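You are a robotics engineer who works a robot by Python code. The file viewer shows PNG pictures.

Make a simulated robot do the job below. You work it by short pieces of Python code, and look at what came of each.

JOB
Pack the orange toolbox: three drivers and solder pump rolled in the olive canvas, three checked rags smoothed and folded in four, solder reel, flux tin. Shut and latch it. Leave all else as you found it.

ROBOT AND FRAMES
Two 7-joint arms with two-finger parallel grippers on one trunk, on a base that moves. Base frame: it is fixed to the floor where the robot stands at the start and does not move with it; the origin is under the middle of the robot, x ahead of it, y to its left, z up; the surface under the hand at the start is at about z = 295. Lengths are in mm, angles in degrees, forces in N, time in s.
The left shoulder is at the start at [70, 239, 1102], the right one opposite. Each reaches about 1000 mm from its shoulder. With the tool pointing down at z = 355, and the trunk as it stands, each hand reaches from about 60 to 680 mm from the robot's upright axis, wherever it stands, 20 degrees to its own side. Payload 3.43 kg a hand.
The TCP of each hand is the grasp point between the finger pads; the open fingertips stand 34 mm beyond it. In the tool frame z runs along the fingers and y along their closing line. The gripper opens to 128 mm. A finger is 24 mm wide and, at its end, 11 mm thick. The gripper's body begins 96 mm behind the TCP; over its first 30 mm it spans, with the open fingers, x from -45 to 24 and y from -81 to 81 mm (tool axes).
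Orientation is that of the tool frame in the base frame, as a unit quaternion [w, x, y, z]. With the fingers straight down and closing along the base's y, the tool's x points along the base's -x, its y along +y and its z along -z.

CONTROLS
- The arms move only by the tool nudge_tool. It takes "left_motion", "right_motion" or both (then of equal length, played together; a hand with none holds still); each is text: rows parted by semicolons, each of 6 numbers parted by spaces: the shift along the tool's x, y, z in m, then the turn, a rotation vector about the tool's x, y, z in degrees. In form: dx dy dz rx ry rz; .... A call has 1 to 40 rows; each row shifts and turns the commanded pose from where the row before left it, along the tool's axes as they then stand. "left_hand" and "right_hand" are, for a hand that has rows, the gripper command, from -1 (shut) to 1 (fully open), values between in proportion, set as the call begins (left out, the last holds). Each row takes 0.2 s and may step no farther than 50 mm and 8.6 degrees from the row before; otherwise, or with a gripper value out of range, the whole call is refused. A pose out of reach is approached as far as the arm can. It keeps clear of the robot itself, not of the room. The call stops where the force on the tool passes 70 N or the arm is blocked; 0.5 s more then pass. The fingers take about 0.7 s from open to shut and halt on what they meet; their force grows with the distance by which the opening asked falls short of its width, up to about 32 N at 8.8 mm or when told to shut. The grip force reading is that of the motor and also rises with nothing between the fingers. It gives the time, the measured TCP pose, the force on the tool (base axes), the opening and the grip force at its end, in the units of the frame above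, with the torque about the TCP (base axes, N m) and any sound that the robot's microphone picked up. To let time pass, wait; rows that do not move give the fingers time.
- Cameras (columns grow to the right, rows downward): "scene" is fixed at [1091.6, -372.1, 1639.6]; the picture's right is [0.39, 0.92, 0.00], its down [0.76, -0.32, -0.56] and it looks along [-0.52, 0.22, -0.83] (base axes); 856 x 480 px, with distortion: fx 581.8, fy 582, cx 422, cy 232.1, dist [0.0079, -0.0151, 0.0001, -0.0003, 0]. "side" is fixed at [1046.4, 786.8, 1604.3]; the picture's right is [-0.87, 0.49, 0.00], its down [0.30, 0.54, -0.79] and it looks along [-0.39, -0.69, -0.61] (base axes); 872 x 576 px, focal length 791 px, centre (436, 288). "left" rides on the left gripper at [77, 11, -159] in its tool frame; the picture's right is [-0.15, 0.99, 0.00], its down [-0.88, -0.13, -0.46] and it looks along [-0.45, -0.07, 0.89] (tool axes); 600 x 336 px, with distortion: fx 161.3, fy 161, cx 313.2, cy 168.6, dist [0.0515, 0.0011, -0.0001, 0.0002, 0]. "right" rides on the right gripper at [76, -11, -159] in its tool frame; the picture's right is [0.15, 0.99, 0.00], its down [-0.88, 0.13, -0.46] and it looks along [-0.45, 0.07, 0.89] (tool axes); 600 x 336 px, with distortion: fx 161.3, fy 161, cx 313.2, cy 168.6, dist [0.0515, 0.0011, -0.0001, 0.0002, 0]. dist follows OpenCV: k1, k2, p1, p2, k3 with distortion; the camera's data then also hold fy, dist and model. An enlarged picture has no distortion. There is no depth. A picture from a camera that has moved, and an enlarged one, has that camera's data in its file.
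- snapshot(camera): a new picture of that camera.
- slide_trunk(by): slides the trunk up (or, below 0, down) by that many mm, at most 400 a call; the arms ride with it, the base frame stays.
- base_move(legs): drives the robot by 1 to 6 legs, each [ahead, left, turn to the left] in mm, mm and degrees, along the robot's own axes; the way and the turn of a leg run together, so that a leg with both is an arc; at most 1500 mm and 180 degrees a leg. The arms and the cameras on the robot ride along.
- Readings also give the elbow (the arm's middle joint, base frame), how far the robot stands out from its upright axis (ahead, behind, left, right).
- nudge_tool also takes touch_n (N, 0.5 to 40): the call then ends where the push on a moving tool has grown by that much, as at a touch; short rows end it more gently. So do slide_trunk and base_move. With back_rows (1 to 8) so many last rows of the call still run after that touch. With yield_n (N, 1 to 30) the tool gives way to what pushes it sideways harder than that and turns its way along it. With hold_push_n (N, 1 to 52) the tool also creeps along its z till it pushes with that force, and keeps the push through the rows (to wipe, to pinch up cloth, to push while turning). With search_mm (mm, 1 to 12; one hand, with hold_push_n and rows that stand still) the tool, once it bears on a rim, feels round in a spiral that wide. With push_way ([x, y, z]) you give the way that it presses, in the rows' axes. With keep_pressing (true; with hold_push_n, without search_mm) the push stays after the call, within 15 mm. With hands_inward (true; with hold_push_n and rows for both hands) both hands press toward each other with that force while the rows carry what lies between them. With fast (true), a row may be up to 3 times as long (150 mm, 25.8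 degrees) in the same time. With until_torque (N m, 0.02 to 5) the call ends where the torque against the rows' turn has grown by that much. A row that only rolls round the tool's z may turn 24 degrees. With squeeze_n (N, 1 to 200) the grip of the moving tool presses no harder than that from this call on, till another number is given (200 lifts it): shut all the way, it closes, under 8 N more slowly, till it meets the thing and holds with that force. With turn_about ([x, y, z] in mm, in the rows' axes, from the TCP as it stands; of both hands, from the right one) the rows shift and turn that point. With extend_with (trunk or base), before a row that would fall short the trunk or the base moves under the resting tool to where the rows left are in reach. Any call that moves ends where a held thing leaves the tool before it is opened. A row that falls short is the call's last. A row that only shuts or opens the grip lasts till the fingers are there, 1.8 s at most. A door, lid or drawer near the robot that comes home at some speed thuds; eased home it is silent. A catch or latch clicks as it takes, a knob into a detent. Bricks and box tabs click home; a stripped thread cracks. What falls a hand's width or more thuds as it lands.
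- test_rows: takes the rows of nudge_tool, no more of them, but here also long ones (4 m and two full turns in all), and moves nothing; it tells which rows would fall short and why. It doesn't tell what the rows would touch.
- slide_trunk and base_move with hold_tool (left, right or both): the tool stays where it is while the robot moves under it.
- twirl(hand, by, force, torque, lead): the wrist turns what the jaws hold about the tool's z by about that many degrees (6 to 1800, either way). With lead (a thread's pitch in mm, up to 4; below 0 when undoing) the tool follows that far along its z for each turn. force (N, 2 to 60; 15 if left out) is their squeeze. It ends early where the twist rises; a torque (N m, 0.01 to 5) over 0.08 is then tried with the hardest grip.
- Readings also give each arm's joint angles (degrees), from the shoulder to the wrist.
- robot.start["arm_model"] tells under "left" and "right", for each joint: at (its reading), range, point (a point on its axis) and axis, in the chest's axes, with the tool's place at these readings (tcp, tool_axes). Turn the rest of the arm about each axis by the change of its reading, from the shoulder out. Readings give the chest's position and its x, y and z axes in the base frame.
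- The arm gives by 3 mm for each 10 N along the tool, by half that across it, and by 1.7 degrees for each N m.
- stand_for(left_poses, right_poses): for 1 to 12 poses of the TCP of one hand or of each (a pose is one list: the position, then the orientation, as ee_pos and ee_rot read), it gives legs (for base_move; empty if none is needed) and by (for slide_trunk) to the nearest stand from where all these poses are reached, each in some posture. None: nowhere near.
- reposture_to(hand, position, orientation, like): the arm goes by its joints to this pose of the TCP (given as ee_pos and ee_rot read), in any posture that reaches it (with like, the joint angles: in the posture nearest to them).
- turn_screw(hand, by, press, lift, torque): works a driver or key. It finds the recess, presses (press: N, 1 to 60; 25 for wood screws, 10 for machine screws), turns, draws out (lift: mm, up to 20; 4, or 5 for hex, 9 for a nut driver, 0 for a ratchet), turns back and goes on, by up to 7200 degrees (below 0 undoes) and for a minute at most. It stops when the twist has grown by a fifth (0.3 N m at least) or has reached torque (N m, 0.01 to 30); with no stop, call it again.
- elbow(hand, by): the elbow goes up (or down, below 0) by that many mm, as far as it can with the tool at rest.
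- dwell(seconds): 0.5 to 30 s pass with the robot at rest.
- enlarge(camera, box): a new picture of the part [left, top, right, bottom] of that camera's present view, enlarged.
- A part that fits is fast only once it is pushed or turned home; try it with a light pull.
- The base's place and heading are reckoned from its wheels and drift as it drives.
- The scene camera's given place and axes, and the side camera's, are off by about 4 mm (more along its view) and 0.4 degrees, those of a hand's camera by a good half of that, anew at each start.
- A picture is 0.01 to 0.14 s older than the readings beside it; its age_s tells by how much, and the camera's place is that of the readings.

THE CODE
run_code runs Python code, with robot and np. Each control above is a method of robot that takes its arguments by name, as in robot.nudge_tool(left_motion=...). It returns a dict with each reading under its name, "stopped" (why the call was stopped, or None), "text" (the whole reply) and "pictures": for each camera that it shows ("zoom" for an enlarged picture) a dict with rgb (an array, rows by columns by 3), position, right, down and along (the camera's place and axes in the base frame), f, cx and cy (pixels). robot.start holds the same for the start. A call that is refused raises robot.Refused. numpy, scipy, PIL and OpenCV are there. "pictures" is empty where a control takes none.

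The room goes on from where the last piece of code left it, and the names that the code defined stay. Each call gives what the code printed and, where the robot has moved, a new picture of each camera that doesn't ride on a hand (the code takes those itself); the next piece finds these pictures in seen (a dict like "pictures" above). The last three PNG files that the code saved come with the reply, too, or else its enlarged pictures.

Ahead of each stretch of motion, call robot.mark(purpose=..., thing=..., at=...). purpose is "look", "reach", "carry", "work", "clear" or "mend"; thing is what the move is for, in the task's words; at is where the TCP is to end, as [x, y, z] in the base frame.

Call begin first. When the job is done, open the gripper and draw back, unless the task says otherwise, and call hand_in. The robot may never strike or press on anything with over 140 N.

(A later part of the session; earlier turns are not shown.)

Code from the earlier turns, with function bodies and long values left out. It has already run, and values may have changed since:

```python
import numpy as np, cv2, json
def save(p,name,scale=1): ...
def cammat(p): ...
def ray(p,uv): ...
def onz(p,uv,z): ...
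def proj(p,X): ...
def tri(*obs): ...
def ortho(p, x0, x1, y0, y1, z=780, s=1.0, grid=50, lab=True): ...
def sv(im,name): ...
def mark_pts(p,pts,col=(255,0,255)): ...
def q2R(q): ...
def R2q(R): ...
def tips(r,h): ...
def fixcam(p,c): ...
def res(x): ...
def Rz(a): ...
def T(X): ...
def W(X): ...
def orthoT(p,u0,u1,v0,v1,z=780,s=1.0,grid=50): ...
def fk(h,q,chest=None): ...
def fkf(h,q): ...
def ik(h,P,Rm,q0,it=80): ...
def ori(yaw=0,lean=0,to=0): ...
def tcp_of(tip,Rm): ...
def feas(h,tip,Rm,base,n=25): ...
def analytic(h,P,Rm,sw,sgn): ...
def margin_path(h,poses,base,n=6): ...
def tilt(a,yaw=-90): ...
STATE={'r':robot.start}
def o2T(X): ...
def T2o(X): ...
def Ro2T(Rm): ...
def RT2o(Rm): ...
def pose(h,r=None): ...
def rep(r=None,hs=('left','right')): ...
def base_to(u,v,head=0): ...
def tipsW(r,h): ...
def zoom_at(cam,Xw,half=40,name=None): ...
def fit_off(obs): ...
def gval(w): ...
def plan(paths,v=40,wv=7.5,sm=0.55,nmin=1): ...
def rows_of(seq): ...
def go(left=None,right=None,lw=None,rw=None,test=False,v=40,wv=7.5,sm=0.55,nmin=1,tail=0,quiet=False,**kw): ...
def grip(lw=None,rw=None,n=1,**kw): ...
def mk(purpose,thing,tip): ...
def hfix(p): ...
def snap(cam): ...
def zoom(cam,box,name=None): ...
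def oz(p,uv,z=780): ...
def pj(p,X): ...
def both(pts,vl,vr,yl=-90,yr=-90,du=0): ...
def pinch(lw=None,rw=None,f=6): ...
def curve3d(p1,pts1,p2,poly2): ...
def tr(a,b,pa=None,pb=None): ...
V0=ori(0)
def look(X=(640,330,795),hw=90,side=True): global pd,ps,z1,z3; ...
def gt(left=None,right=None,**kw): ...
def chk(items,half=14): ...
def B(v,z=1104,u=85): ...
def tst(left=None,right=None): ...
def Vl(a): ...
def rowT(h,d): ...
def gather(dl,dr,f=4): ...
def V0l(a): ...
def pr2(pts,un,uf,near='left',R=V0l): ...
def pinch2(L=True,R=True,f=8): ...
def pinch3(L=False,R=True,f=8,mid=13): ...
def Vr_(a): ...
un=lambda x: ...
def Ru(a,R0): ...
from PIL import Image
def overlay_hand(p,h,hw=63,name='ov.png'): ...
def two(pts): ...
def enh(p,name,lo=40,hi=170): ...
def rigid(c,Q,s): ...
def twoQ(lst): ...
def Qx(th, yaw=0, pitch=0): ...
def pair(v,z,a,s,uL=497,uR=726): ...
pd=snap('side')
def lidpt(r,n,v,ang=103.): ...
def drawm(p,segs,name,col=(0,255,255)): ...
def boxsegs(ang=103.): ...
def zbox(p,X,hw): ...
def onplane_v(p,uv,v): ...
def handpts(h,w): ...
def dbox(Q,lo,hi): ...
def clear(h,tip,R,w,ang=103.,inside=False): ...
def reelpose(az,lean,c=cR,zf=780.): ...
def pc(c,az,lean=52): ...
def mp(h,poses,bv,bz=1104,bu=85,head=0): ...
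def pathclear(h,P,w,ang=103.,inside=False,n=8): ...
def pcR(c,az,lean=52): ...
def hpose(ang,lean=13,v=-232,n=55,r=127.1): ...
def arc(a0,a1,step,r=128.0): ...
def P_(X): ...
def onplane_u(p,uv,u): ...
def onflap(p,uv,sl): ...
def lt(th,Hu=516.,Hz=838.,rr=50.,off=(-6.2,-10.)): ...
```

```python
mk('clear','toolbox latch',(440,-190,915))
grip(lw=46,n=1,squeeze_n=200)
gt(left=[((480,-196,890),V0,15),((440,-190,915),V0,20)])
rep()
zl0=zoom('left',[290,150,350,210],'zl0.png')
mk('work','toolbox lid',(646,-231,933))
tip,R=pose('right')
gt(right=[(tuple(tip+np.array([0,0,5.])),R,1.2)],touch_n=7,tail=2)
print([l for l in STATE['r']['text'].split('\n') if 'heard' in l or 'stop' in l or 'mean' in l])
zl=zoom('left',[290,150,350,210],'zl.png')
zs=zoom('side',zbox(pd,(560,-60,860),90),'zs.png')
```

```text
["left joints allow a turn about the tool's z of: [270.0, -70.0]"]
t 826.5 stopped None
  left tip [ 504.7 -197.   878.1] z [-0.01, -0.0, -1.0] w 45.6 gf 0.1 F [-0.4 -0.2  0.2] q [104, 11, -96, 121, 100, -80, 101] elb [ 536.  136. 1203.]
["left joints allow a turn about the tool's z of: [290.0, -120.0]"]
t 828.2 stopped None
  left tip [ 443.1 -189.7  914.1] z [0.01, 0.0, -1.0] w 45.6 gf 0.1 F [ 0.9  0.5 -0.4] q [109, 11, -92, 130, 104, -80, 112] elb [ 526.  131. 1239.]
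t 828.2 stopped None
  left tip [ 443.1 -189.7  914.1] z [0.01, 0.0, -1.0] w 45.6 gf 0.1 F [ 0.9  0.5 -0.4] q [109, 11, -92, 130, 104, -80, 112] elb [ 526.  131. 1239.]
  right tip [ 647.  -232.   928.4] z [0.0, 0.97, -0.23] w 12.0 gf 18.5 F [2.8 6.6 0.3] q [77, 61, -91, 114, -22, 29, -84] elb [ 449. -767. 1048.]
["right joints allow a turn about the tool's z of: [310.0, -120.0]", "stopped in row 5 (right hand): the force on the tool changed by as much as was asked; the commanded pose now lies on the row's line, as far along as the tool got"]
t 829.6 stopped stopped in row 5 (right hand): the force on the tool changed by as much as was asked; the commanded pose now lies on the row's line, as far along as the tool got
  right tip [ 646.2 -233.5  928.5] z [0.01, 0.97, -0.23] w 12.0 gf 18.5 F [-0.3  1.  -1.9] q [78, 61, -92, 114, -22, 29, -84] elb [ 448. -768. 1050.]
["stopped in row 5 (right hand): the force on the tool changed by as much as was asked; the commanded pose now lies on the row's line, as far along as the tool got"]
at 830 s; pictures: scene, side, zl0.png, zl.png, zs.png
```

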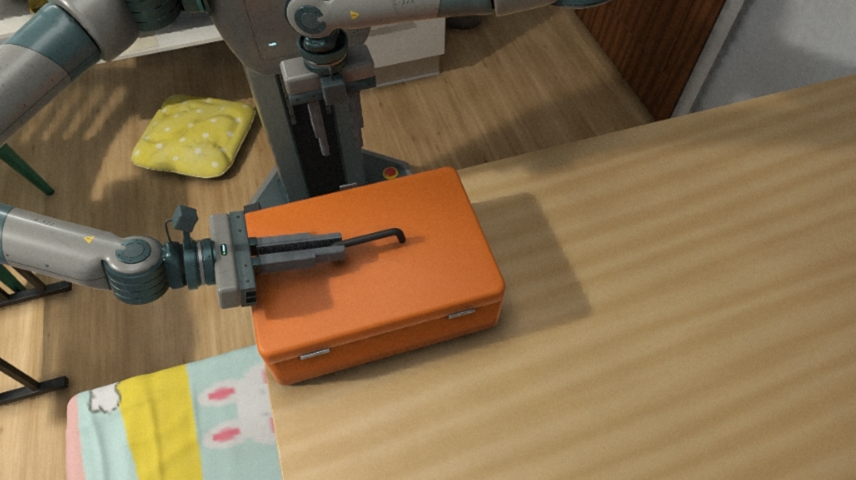

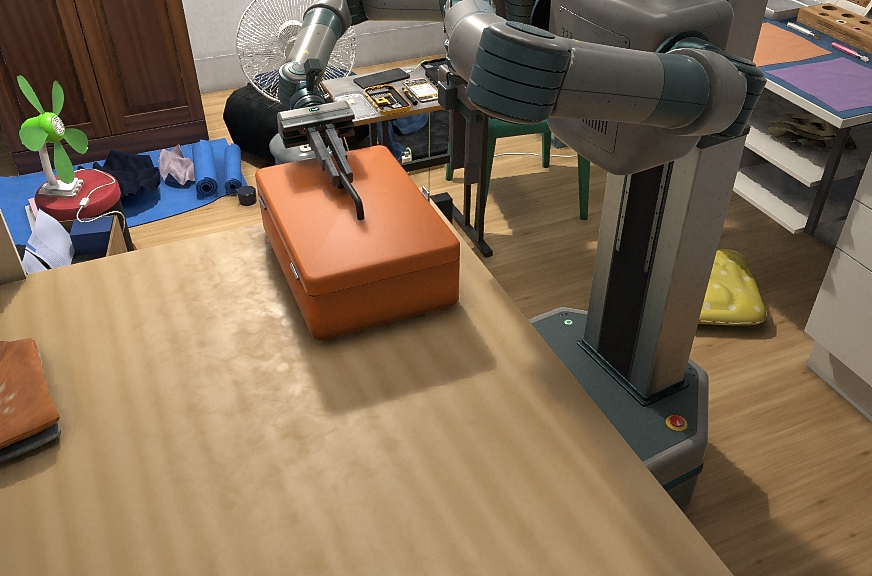

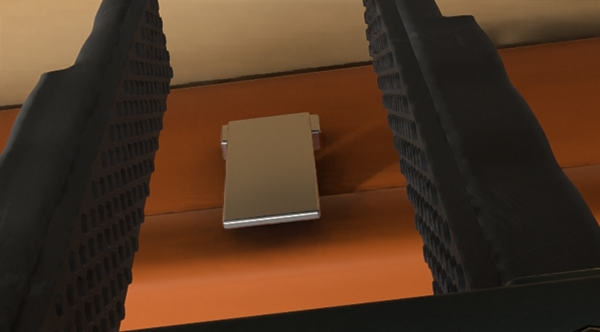

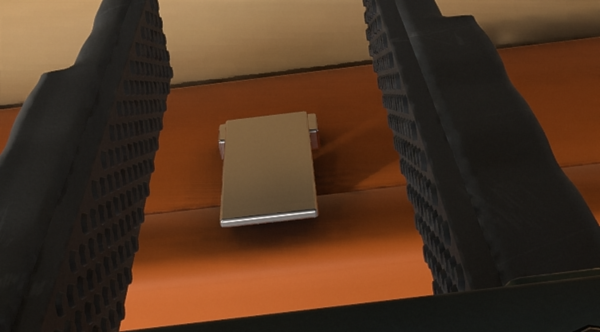

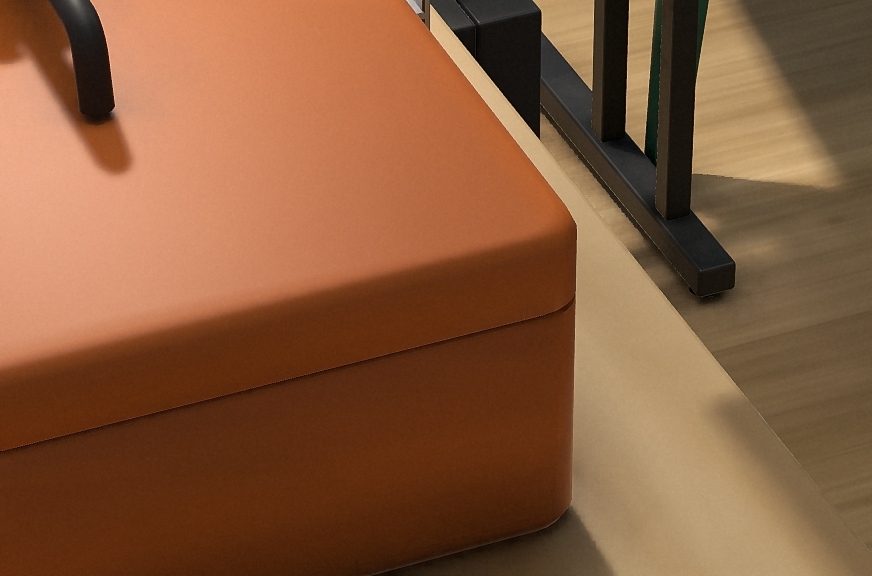

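```python
mk('clear','toolbox lid',(640,-440,1000))
grip(rw=42,n=1,squeeze_n=200)
tip,R=pose('right')
gt(right=[(tuple(tip+np.array([0,-45,22.])),R,20),((640,-440,1000),ori(-90,65,-90),35)],left=[((435,-170,940),V0,20),((420,-60,1000),V0,35)],lw=80,rw=None,tail=2)
print([l for l in STATE['r']['text'].split('\n') if 'heard' in l or 'stop' in l])
look((640,-200,850),230,side=True)
pl=snap('left'); zl=zoom('left',zbox(pl,(520,-197,865),60),'zl.png')
```

```text
["right joints allow a turn about the tool's z of: [310.0, -120.0]"]
t 830.4 stopped None
  right tip [ 646.5 -234.   929.4] z [0.0, 0.97, -0.23] w 42.0 gf 0.1 F [-0.4  0.1  0.4] q [78, 61, -91, 114, -22, 29, -84] elb [ 448. -768. 1050.]
["left joints allow a turn about the tool's z of: [280.0, -130.0]", "right joints allow a turn about the tool's z of: [250.0, -100.0]"]
t 832.9 stopped None
  left tip [ 420.1  -60.  1000.1] z [0.0, -0.0, -1.0] w 79.6 gf 0.1 F [ 0.2  0.2 -0.1] q [116, 33, -83, 138, 120, -88, 100] elb [ 444.  279. 1268.]
  right tip [ 640.1 -440.3  998.6] z [0.0, 0.91, -0.42] w 42.0 gf 0.1 F [ 0.  -0.1  0.1] q [92, 79, -90, 106, -29, 62, -73] elb [ 334. -838. 1103.]
[]
at 833 s; pictures: scene, side, z1.png, z3.png, zl.png
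```

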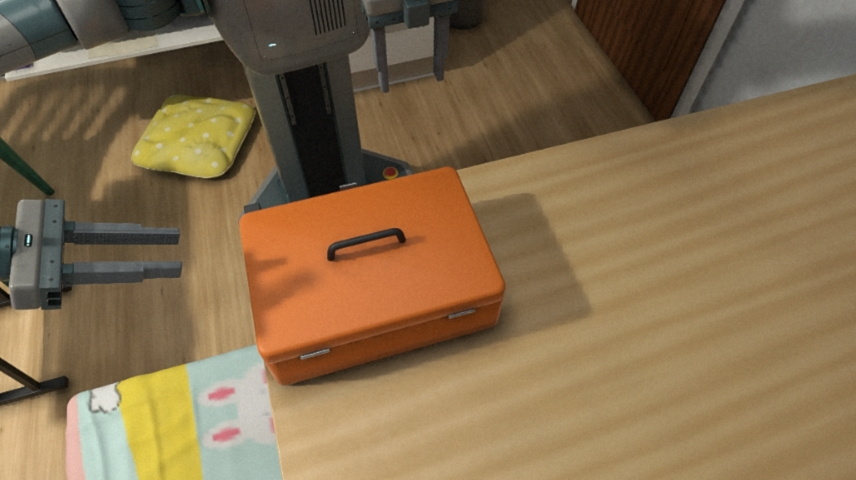

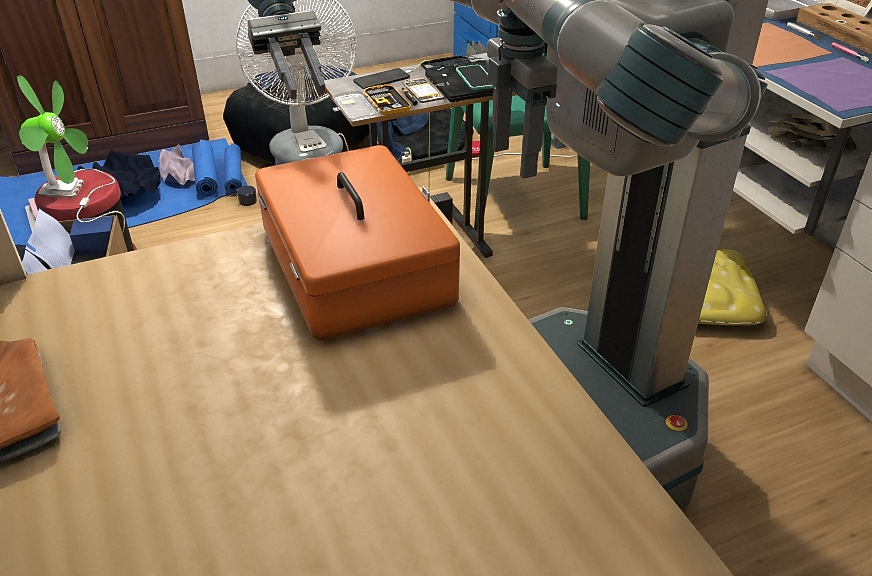

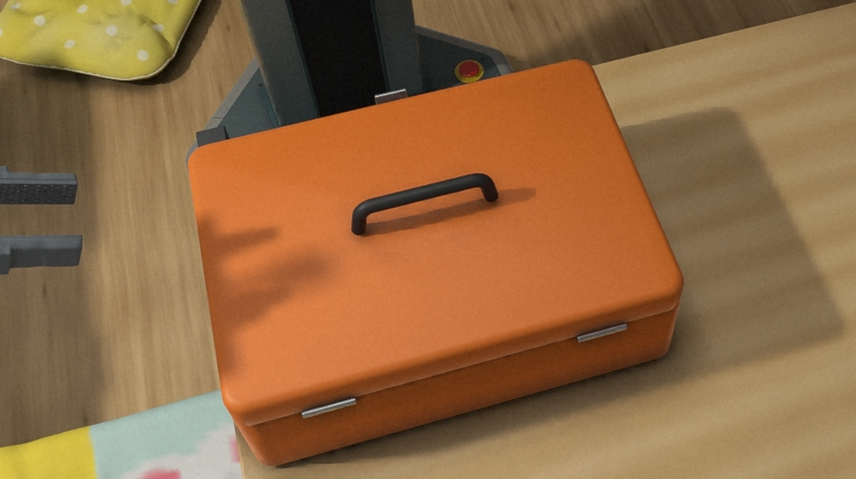

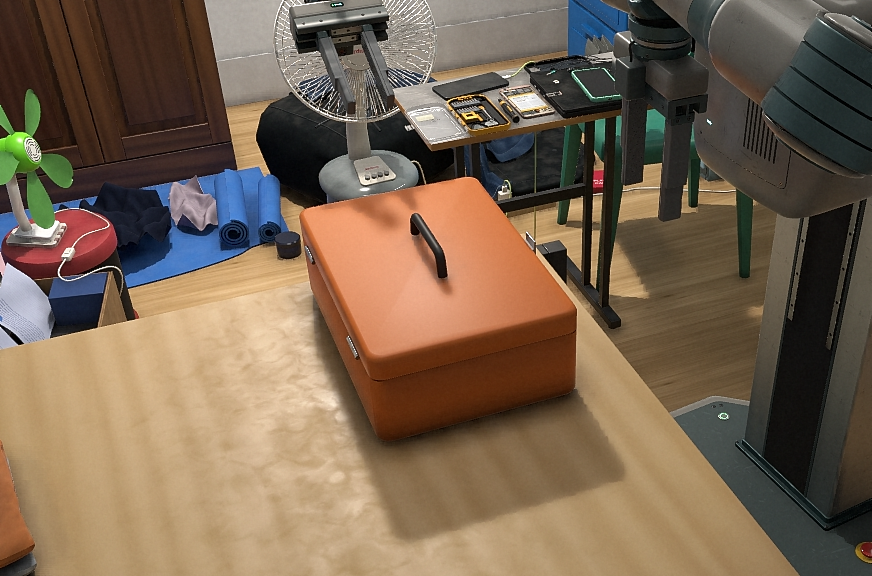

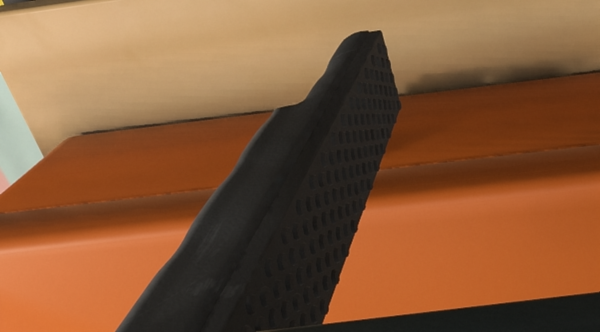

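```python
S=robot.start['pictures']; ps=snap('scene'); pd=snap('side')
Image.fromarray(np.vstack([S['scene']['rgb'],ps['rgb']])).save('cmp1.png')
Image.fromarray(np.vstack([S['side']['rgb'],pd['rgb']])).save('cmp2.png')
zs=zoom('side',zbox(pd,(515,-197,885),25),'zs.png')
```

```text
at 833 s; pictures: cmp1.png, cmp2.png, zs.png
```

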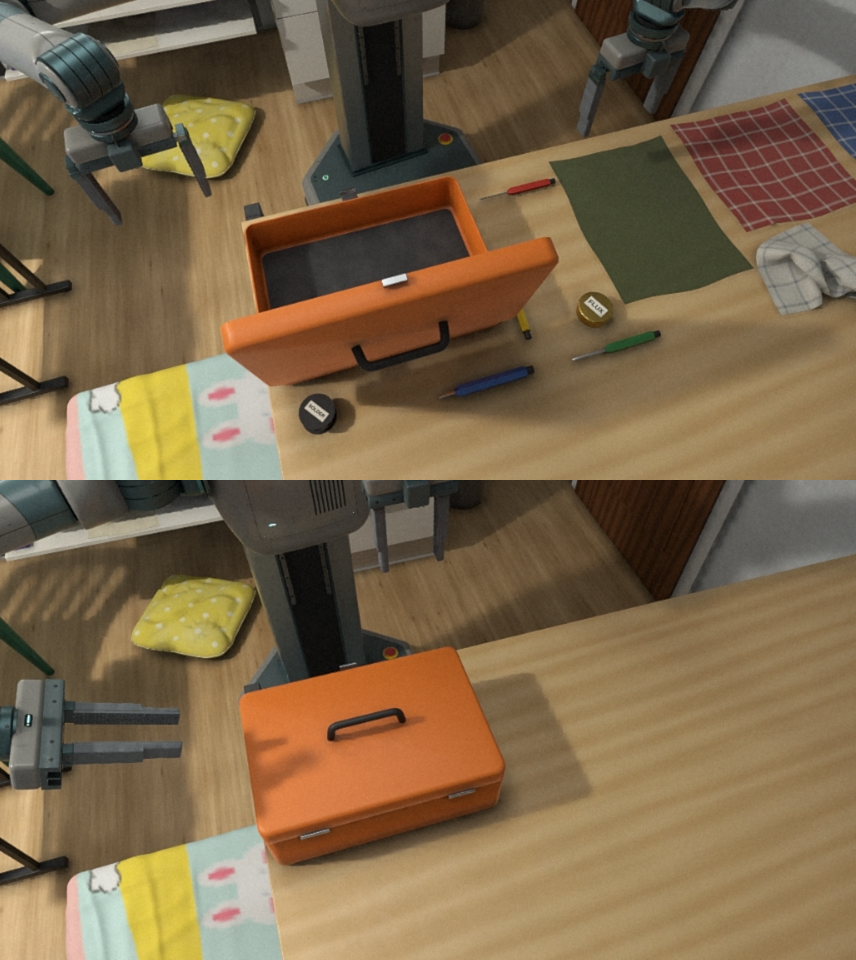

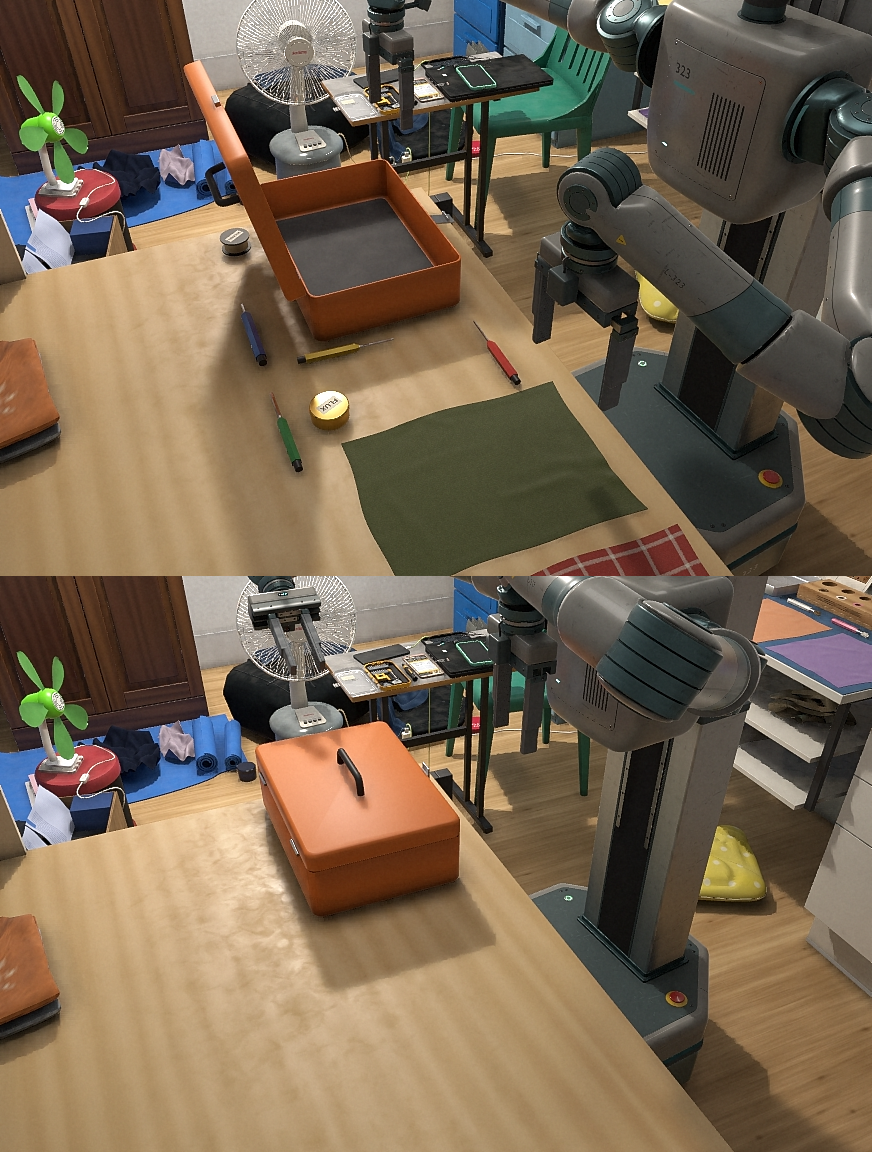

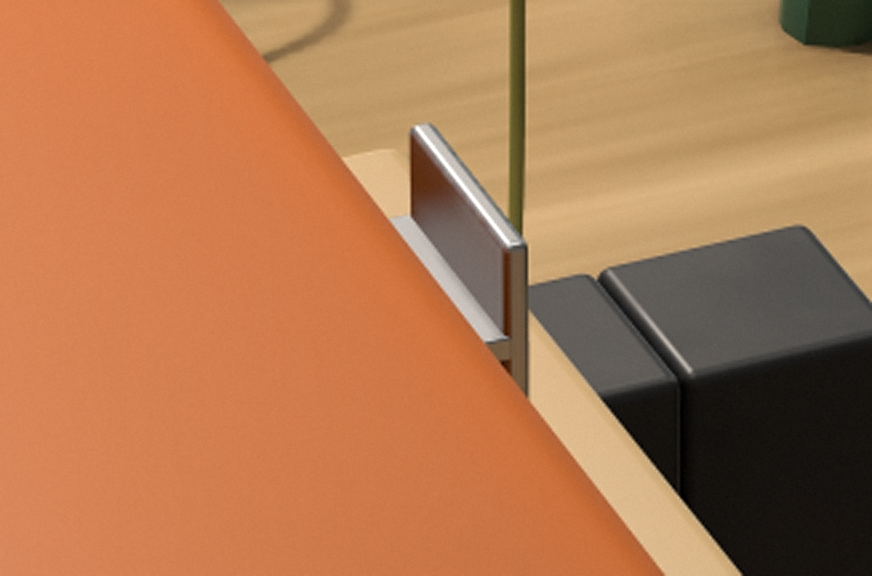

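Request:
hand_in()

```text
Handed in.
```

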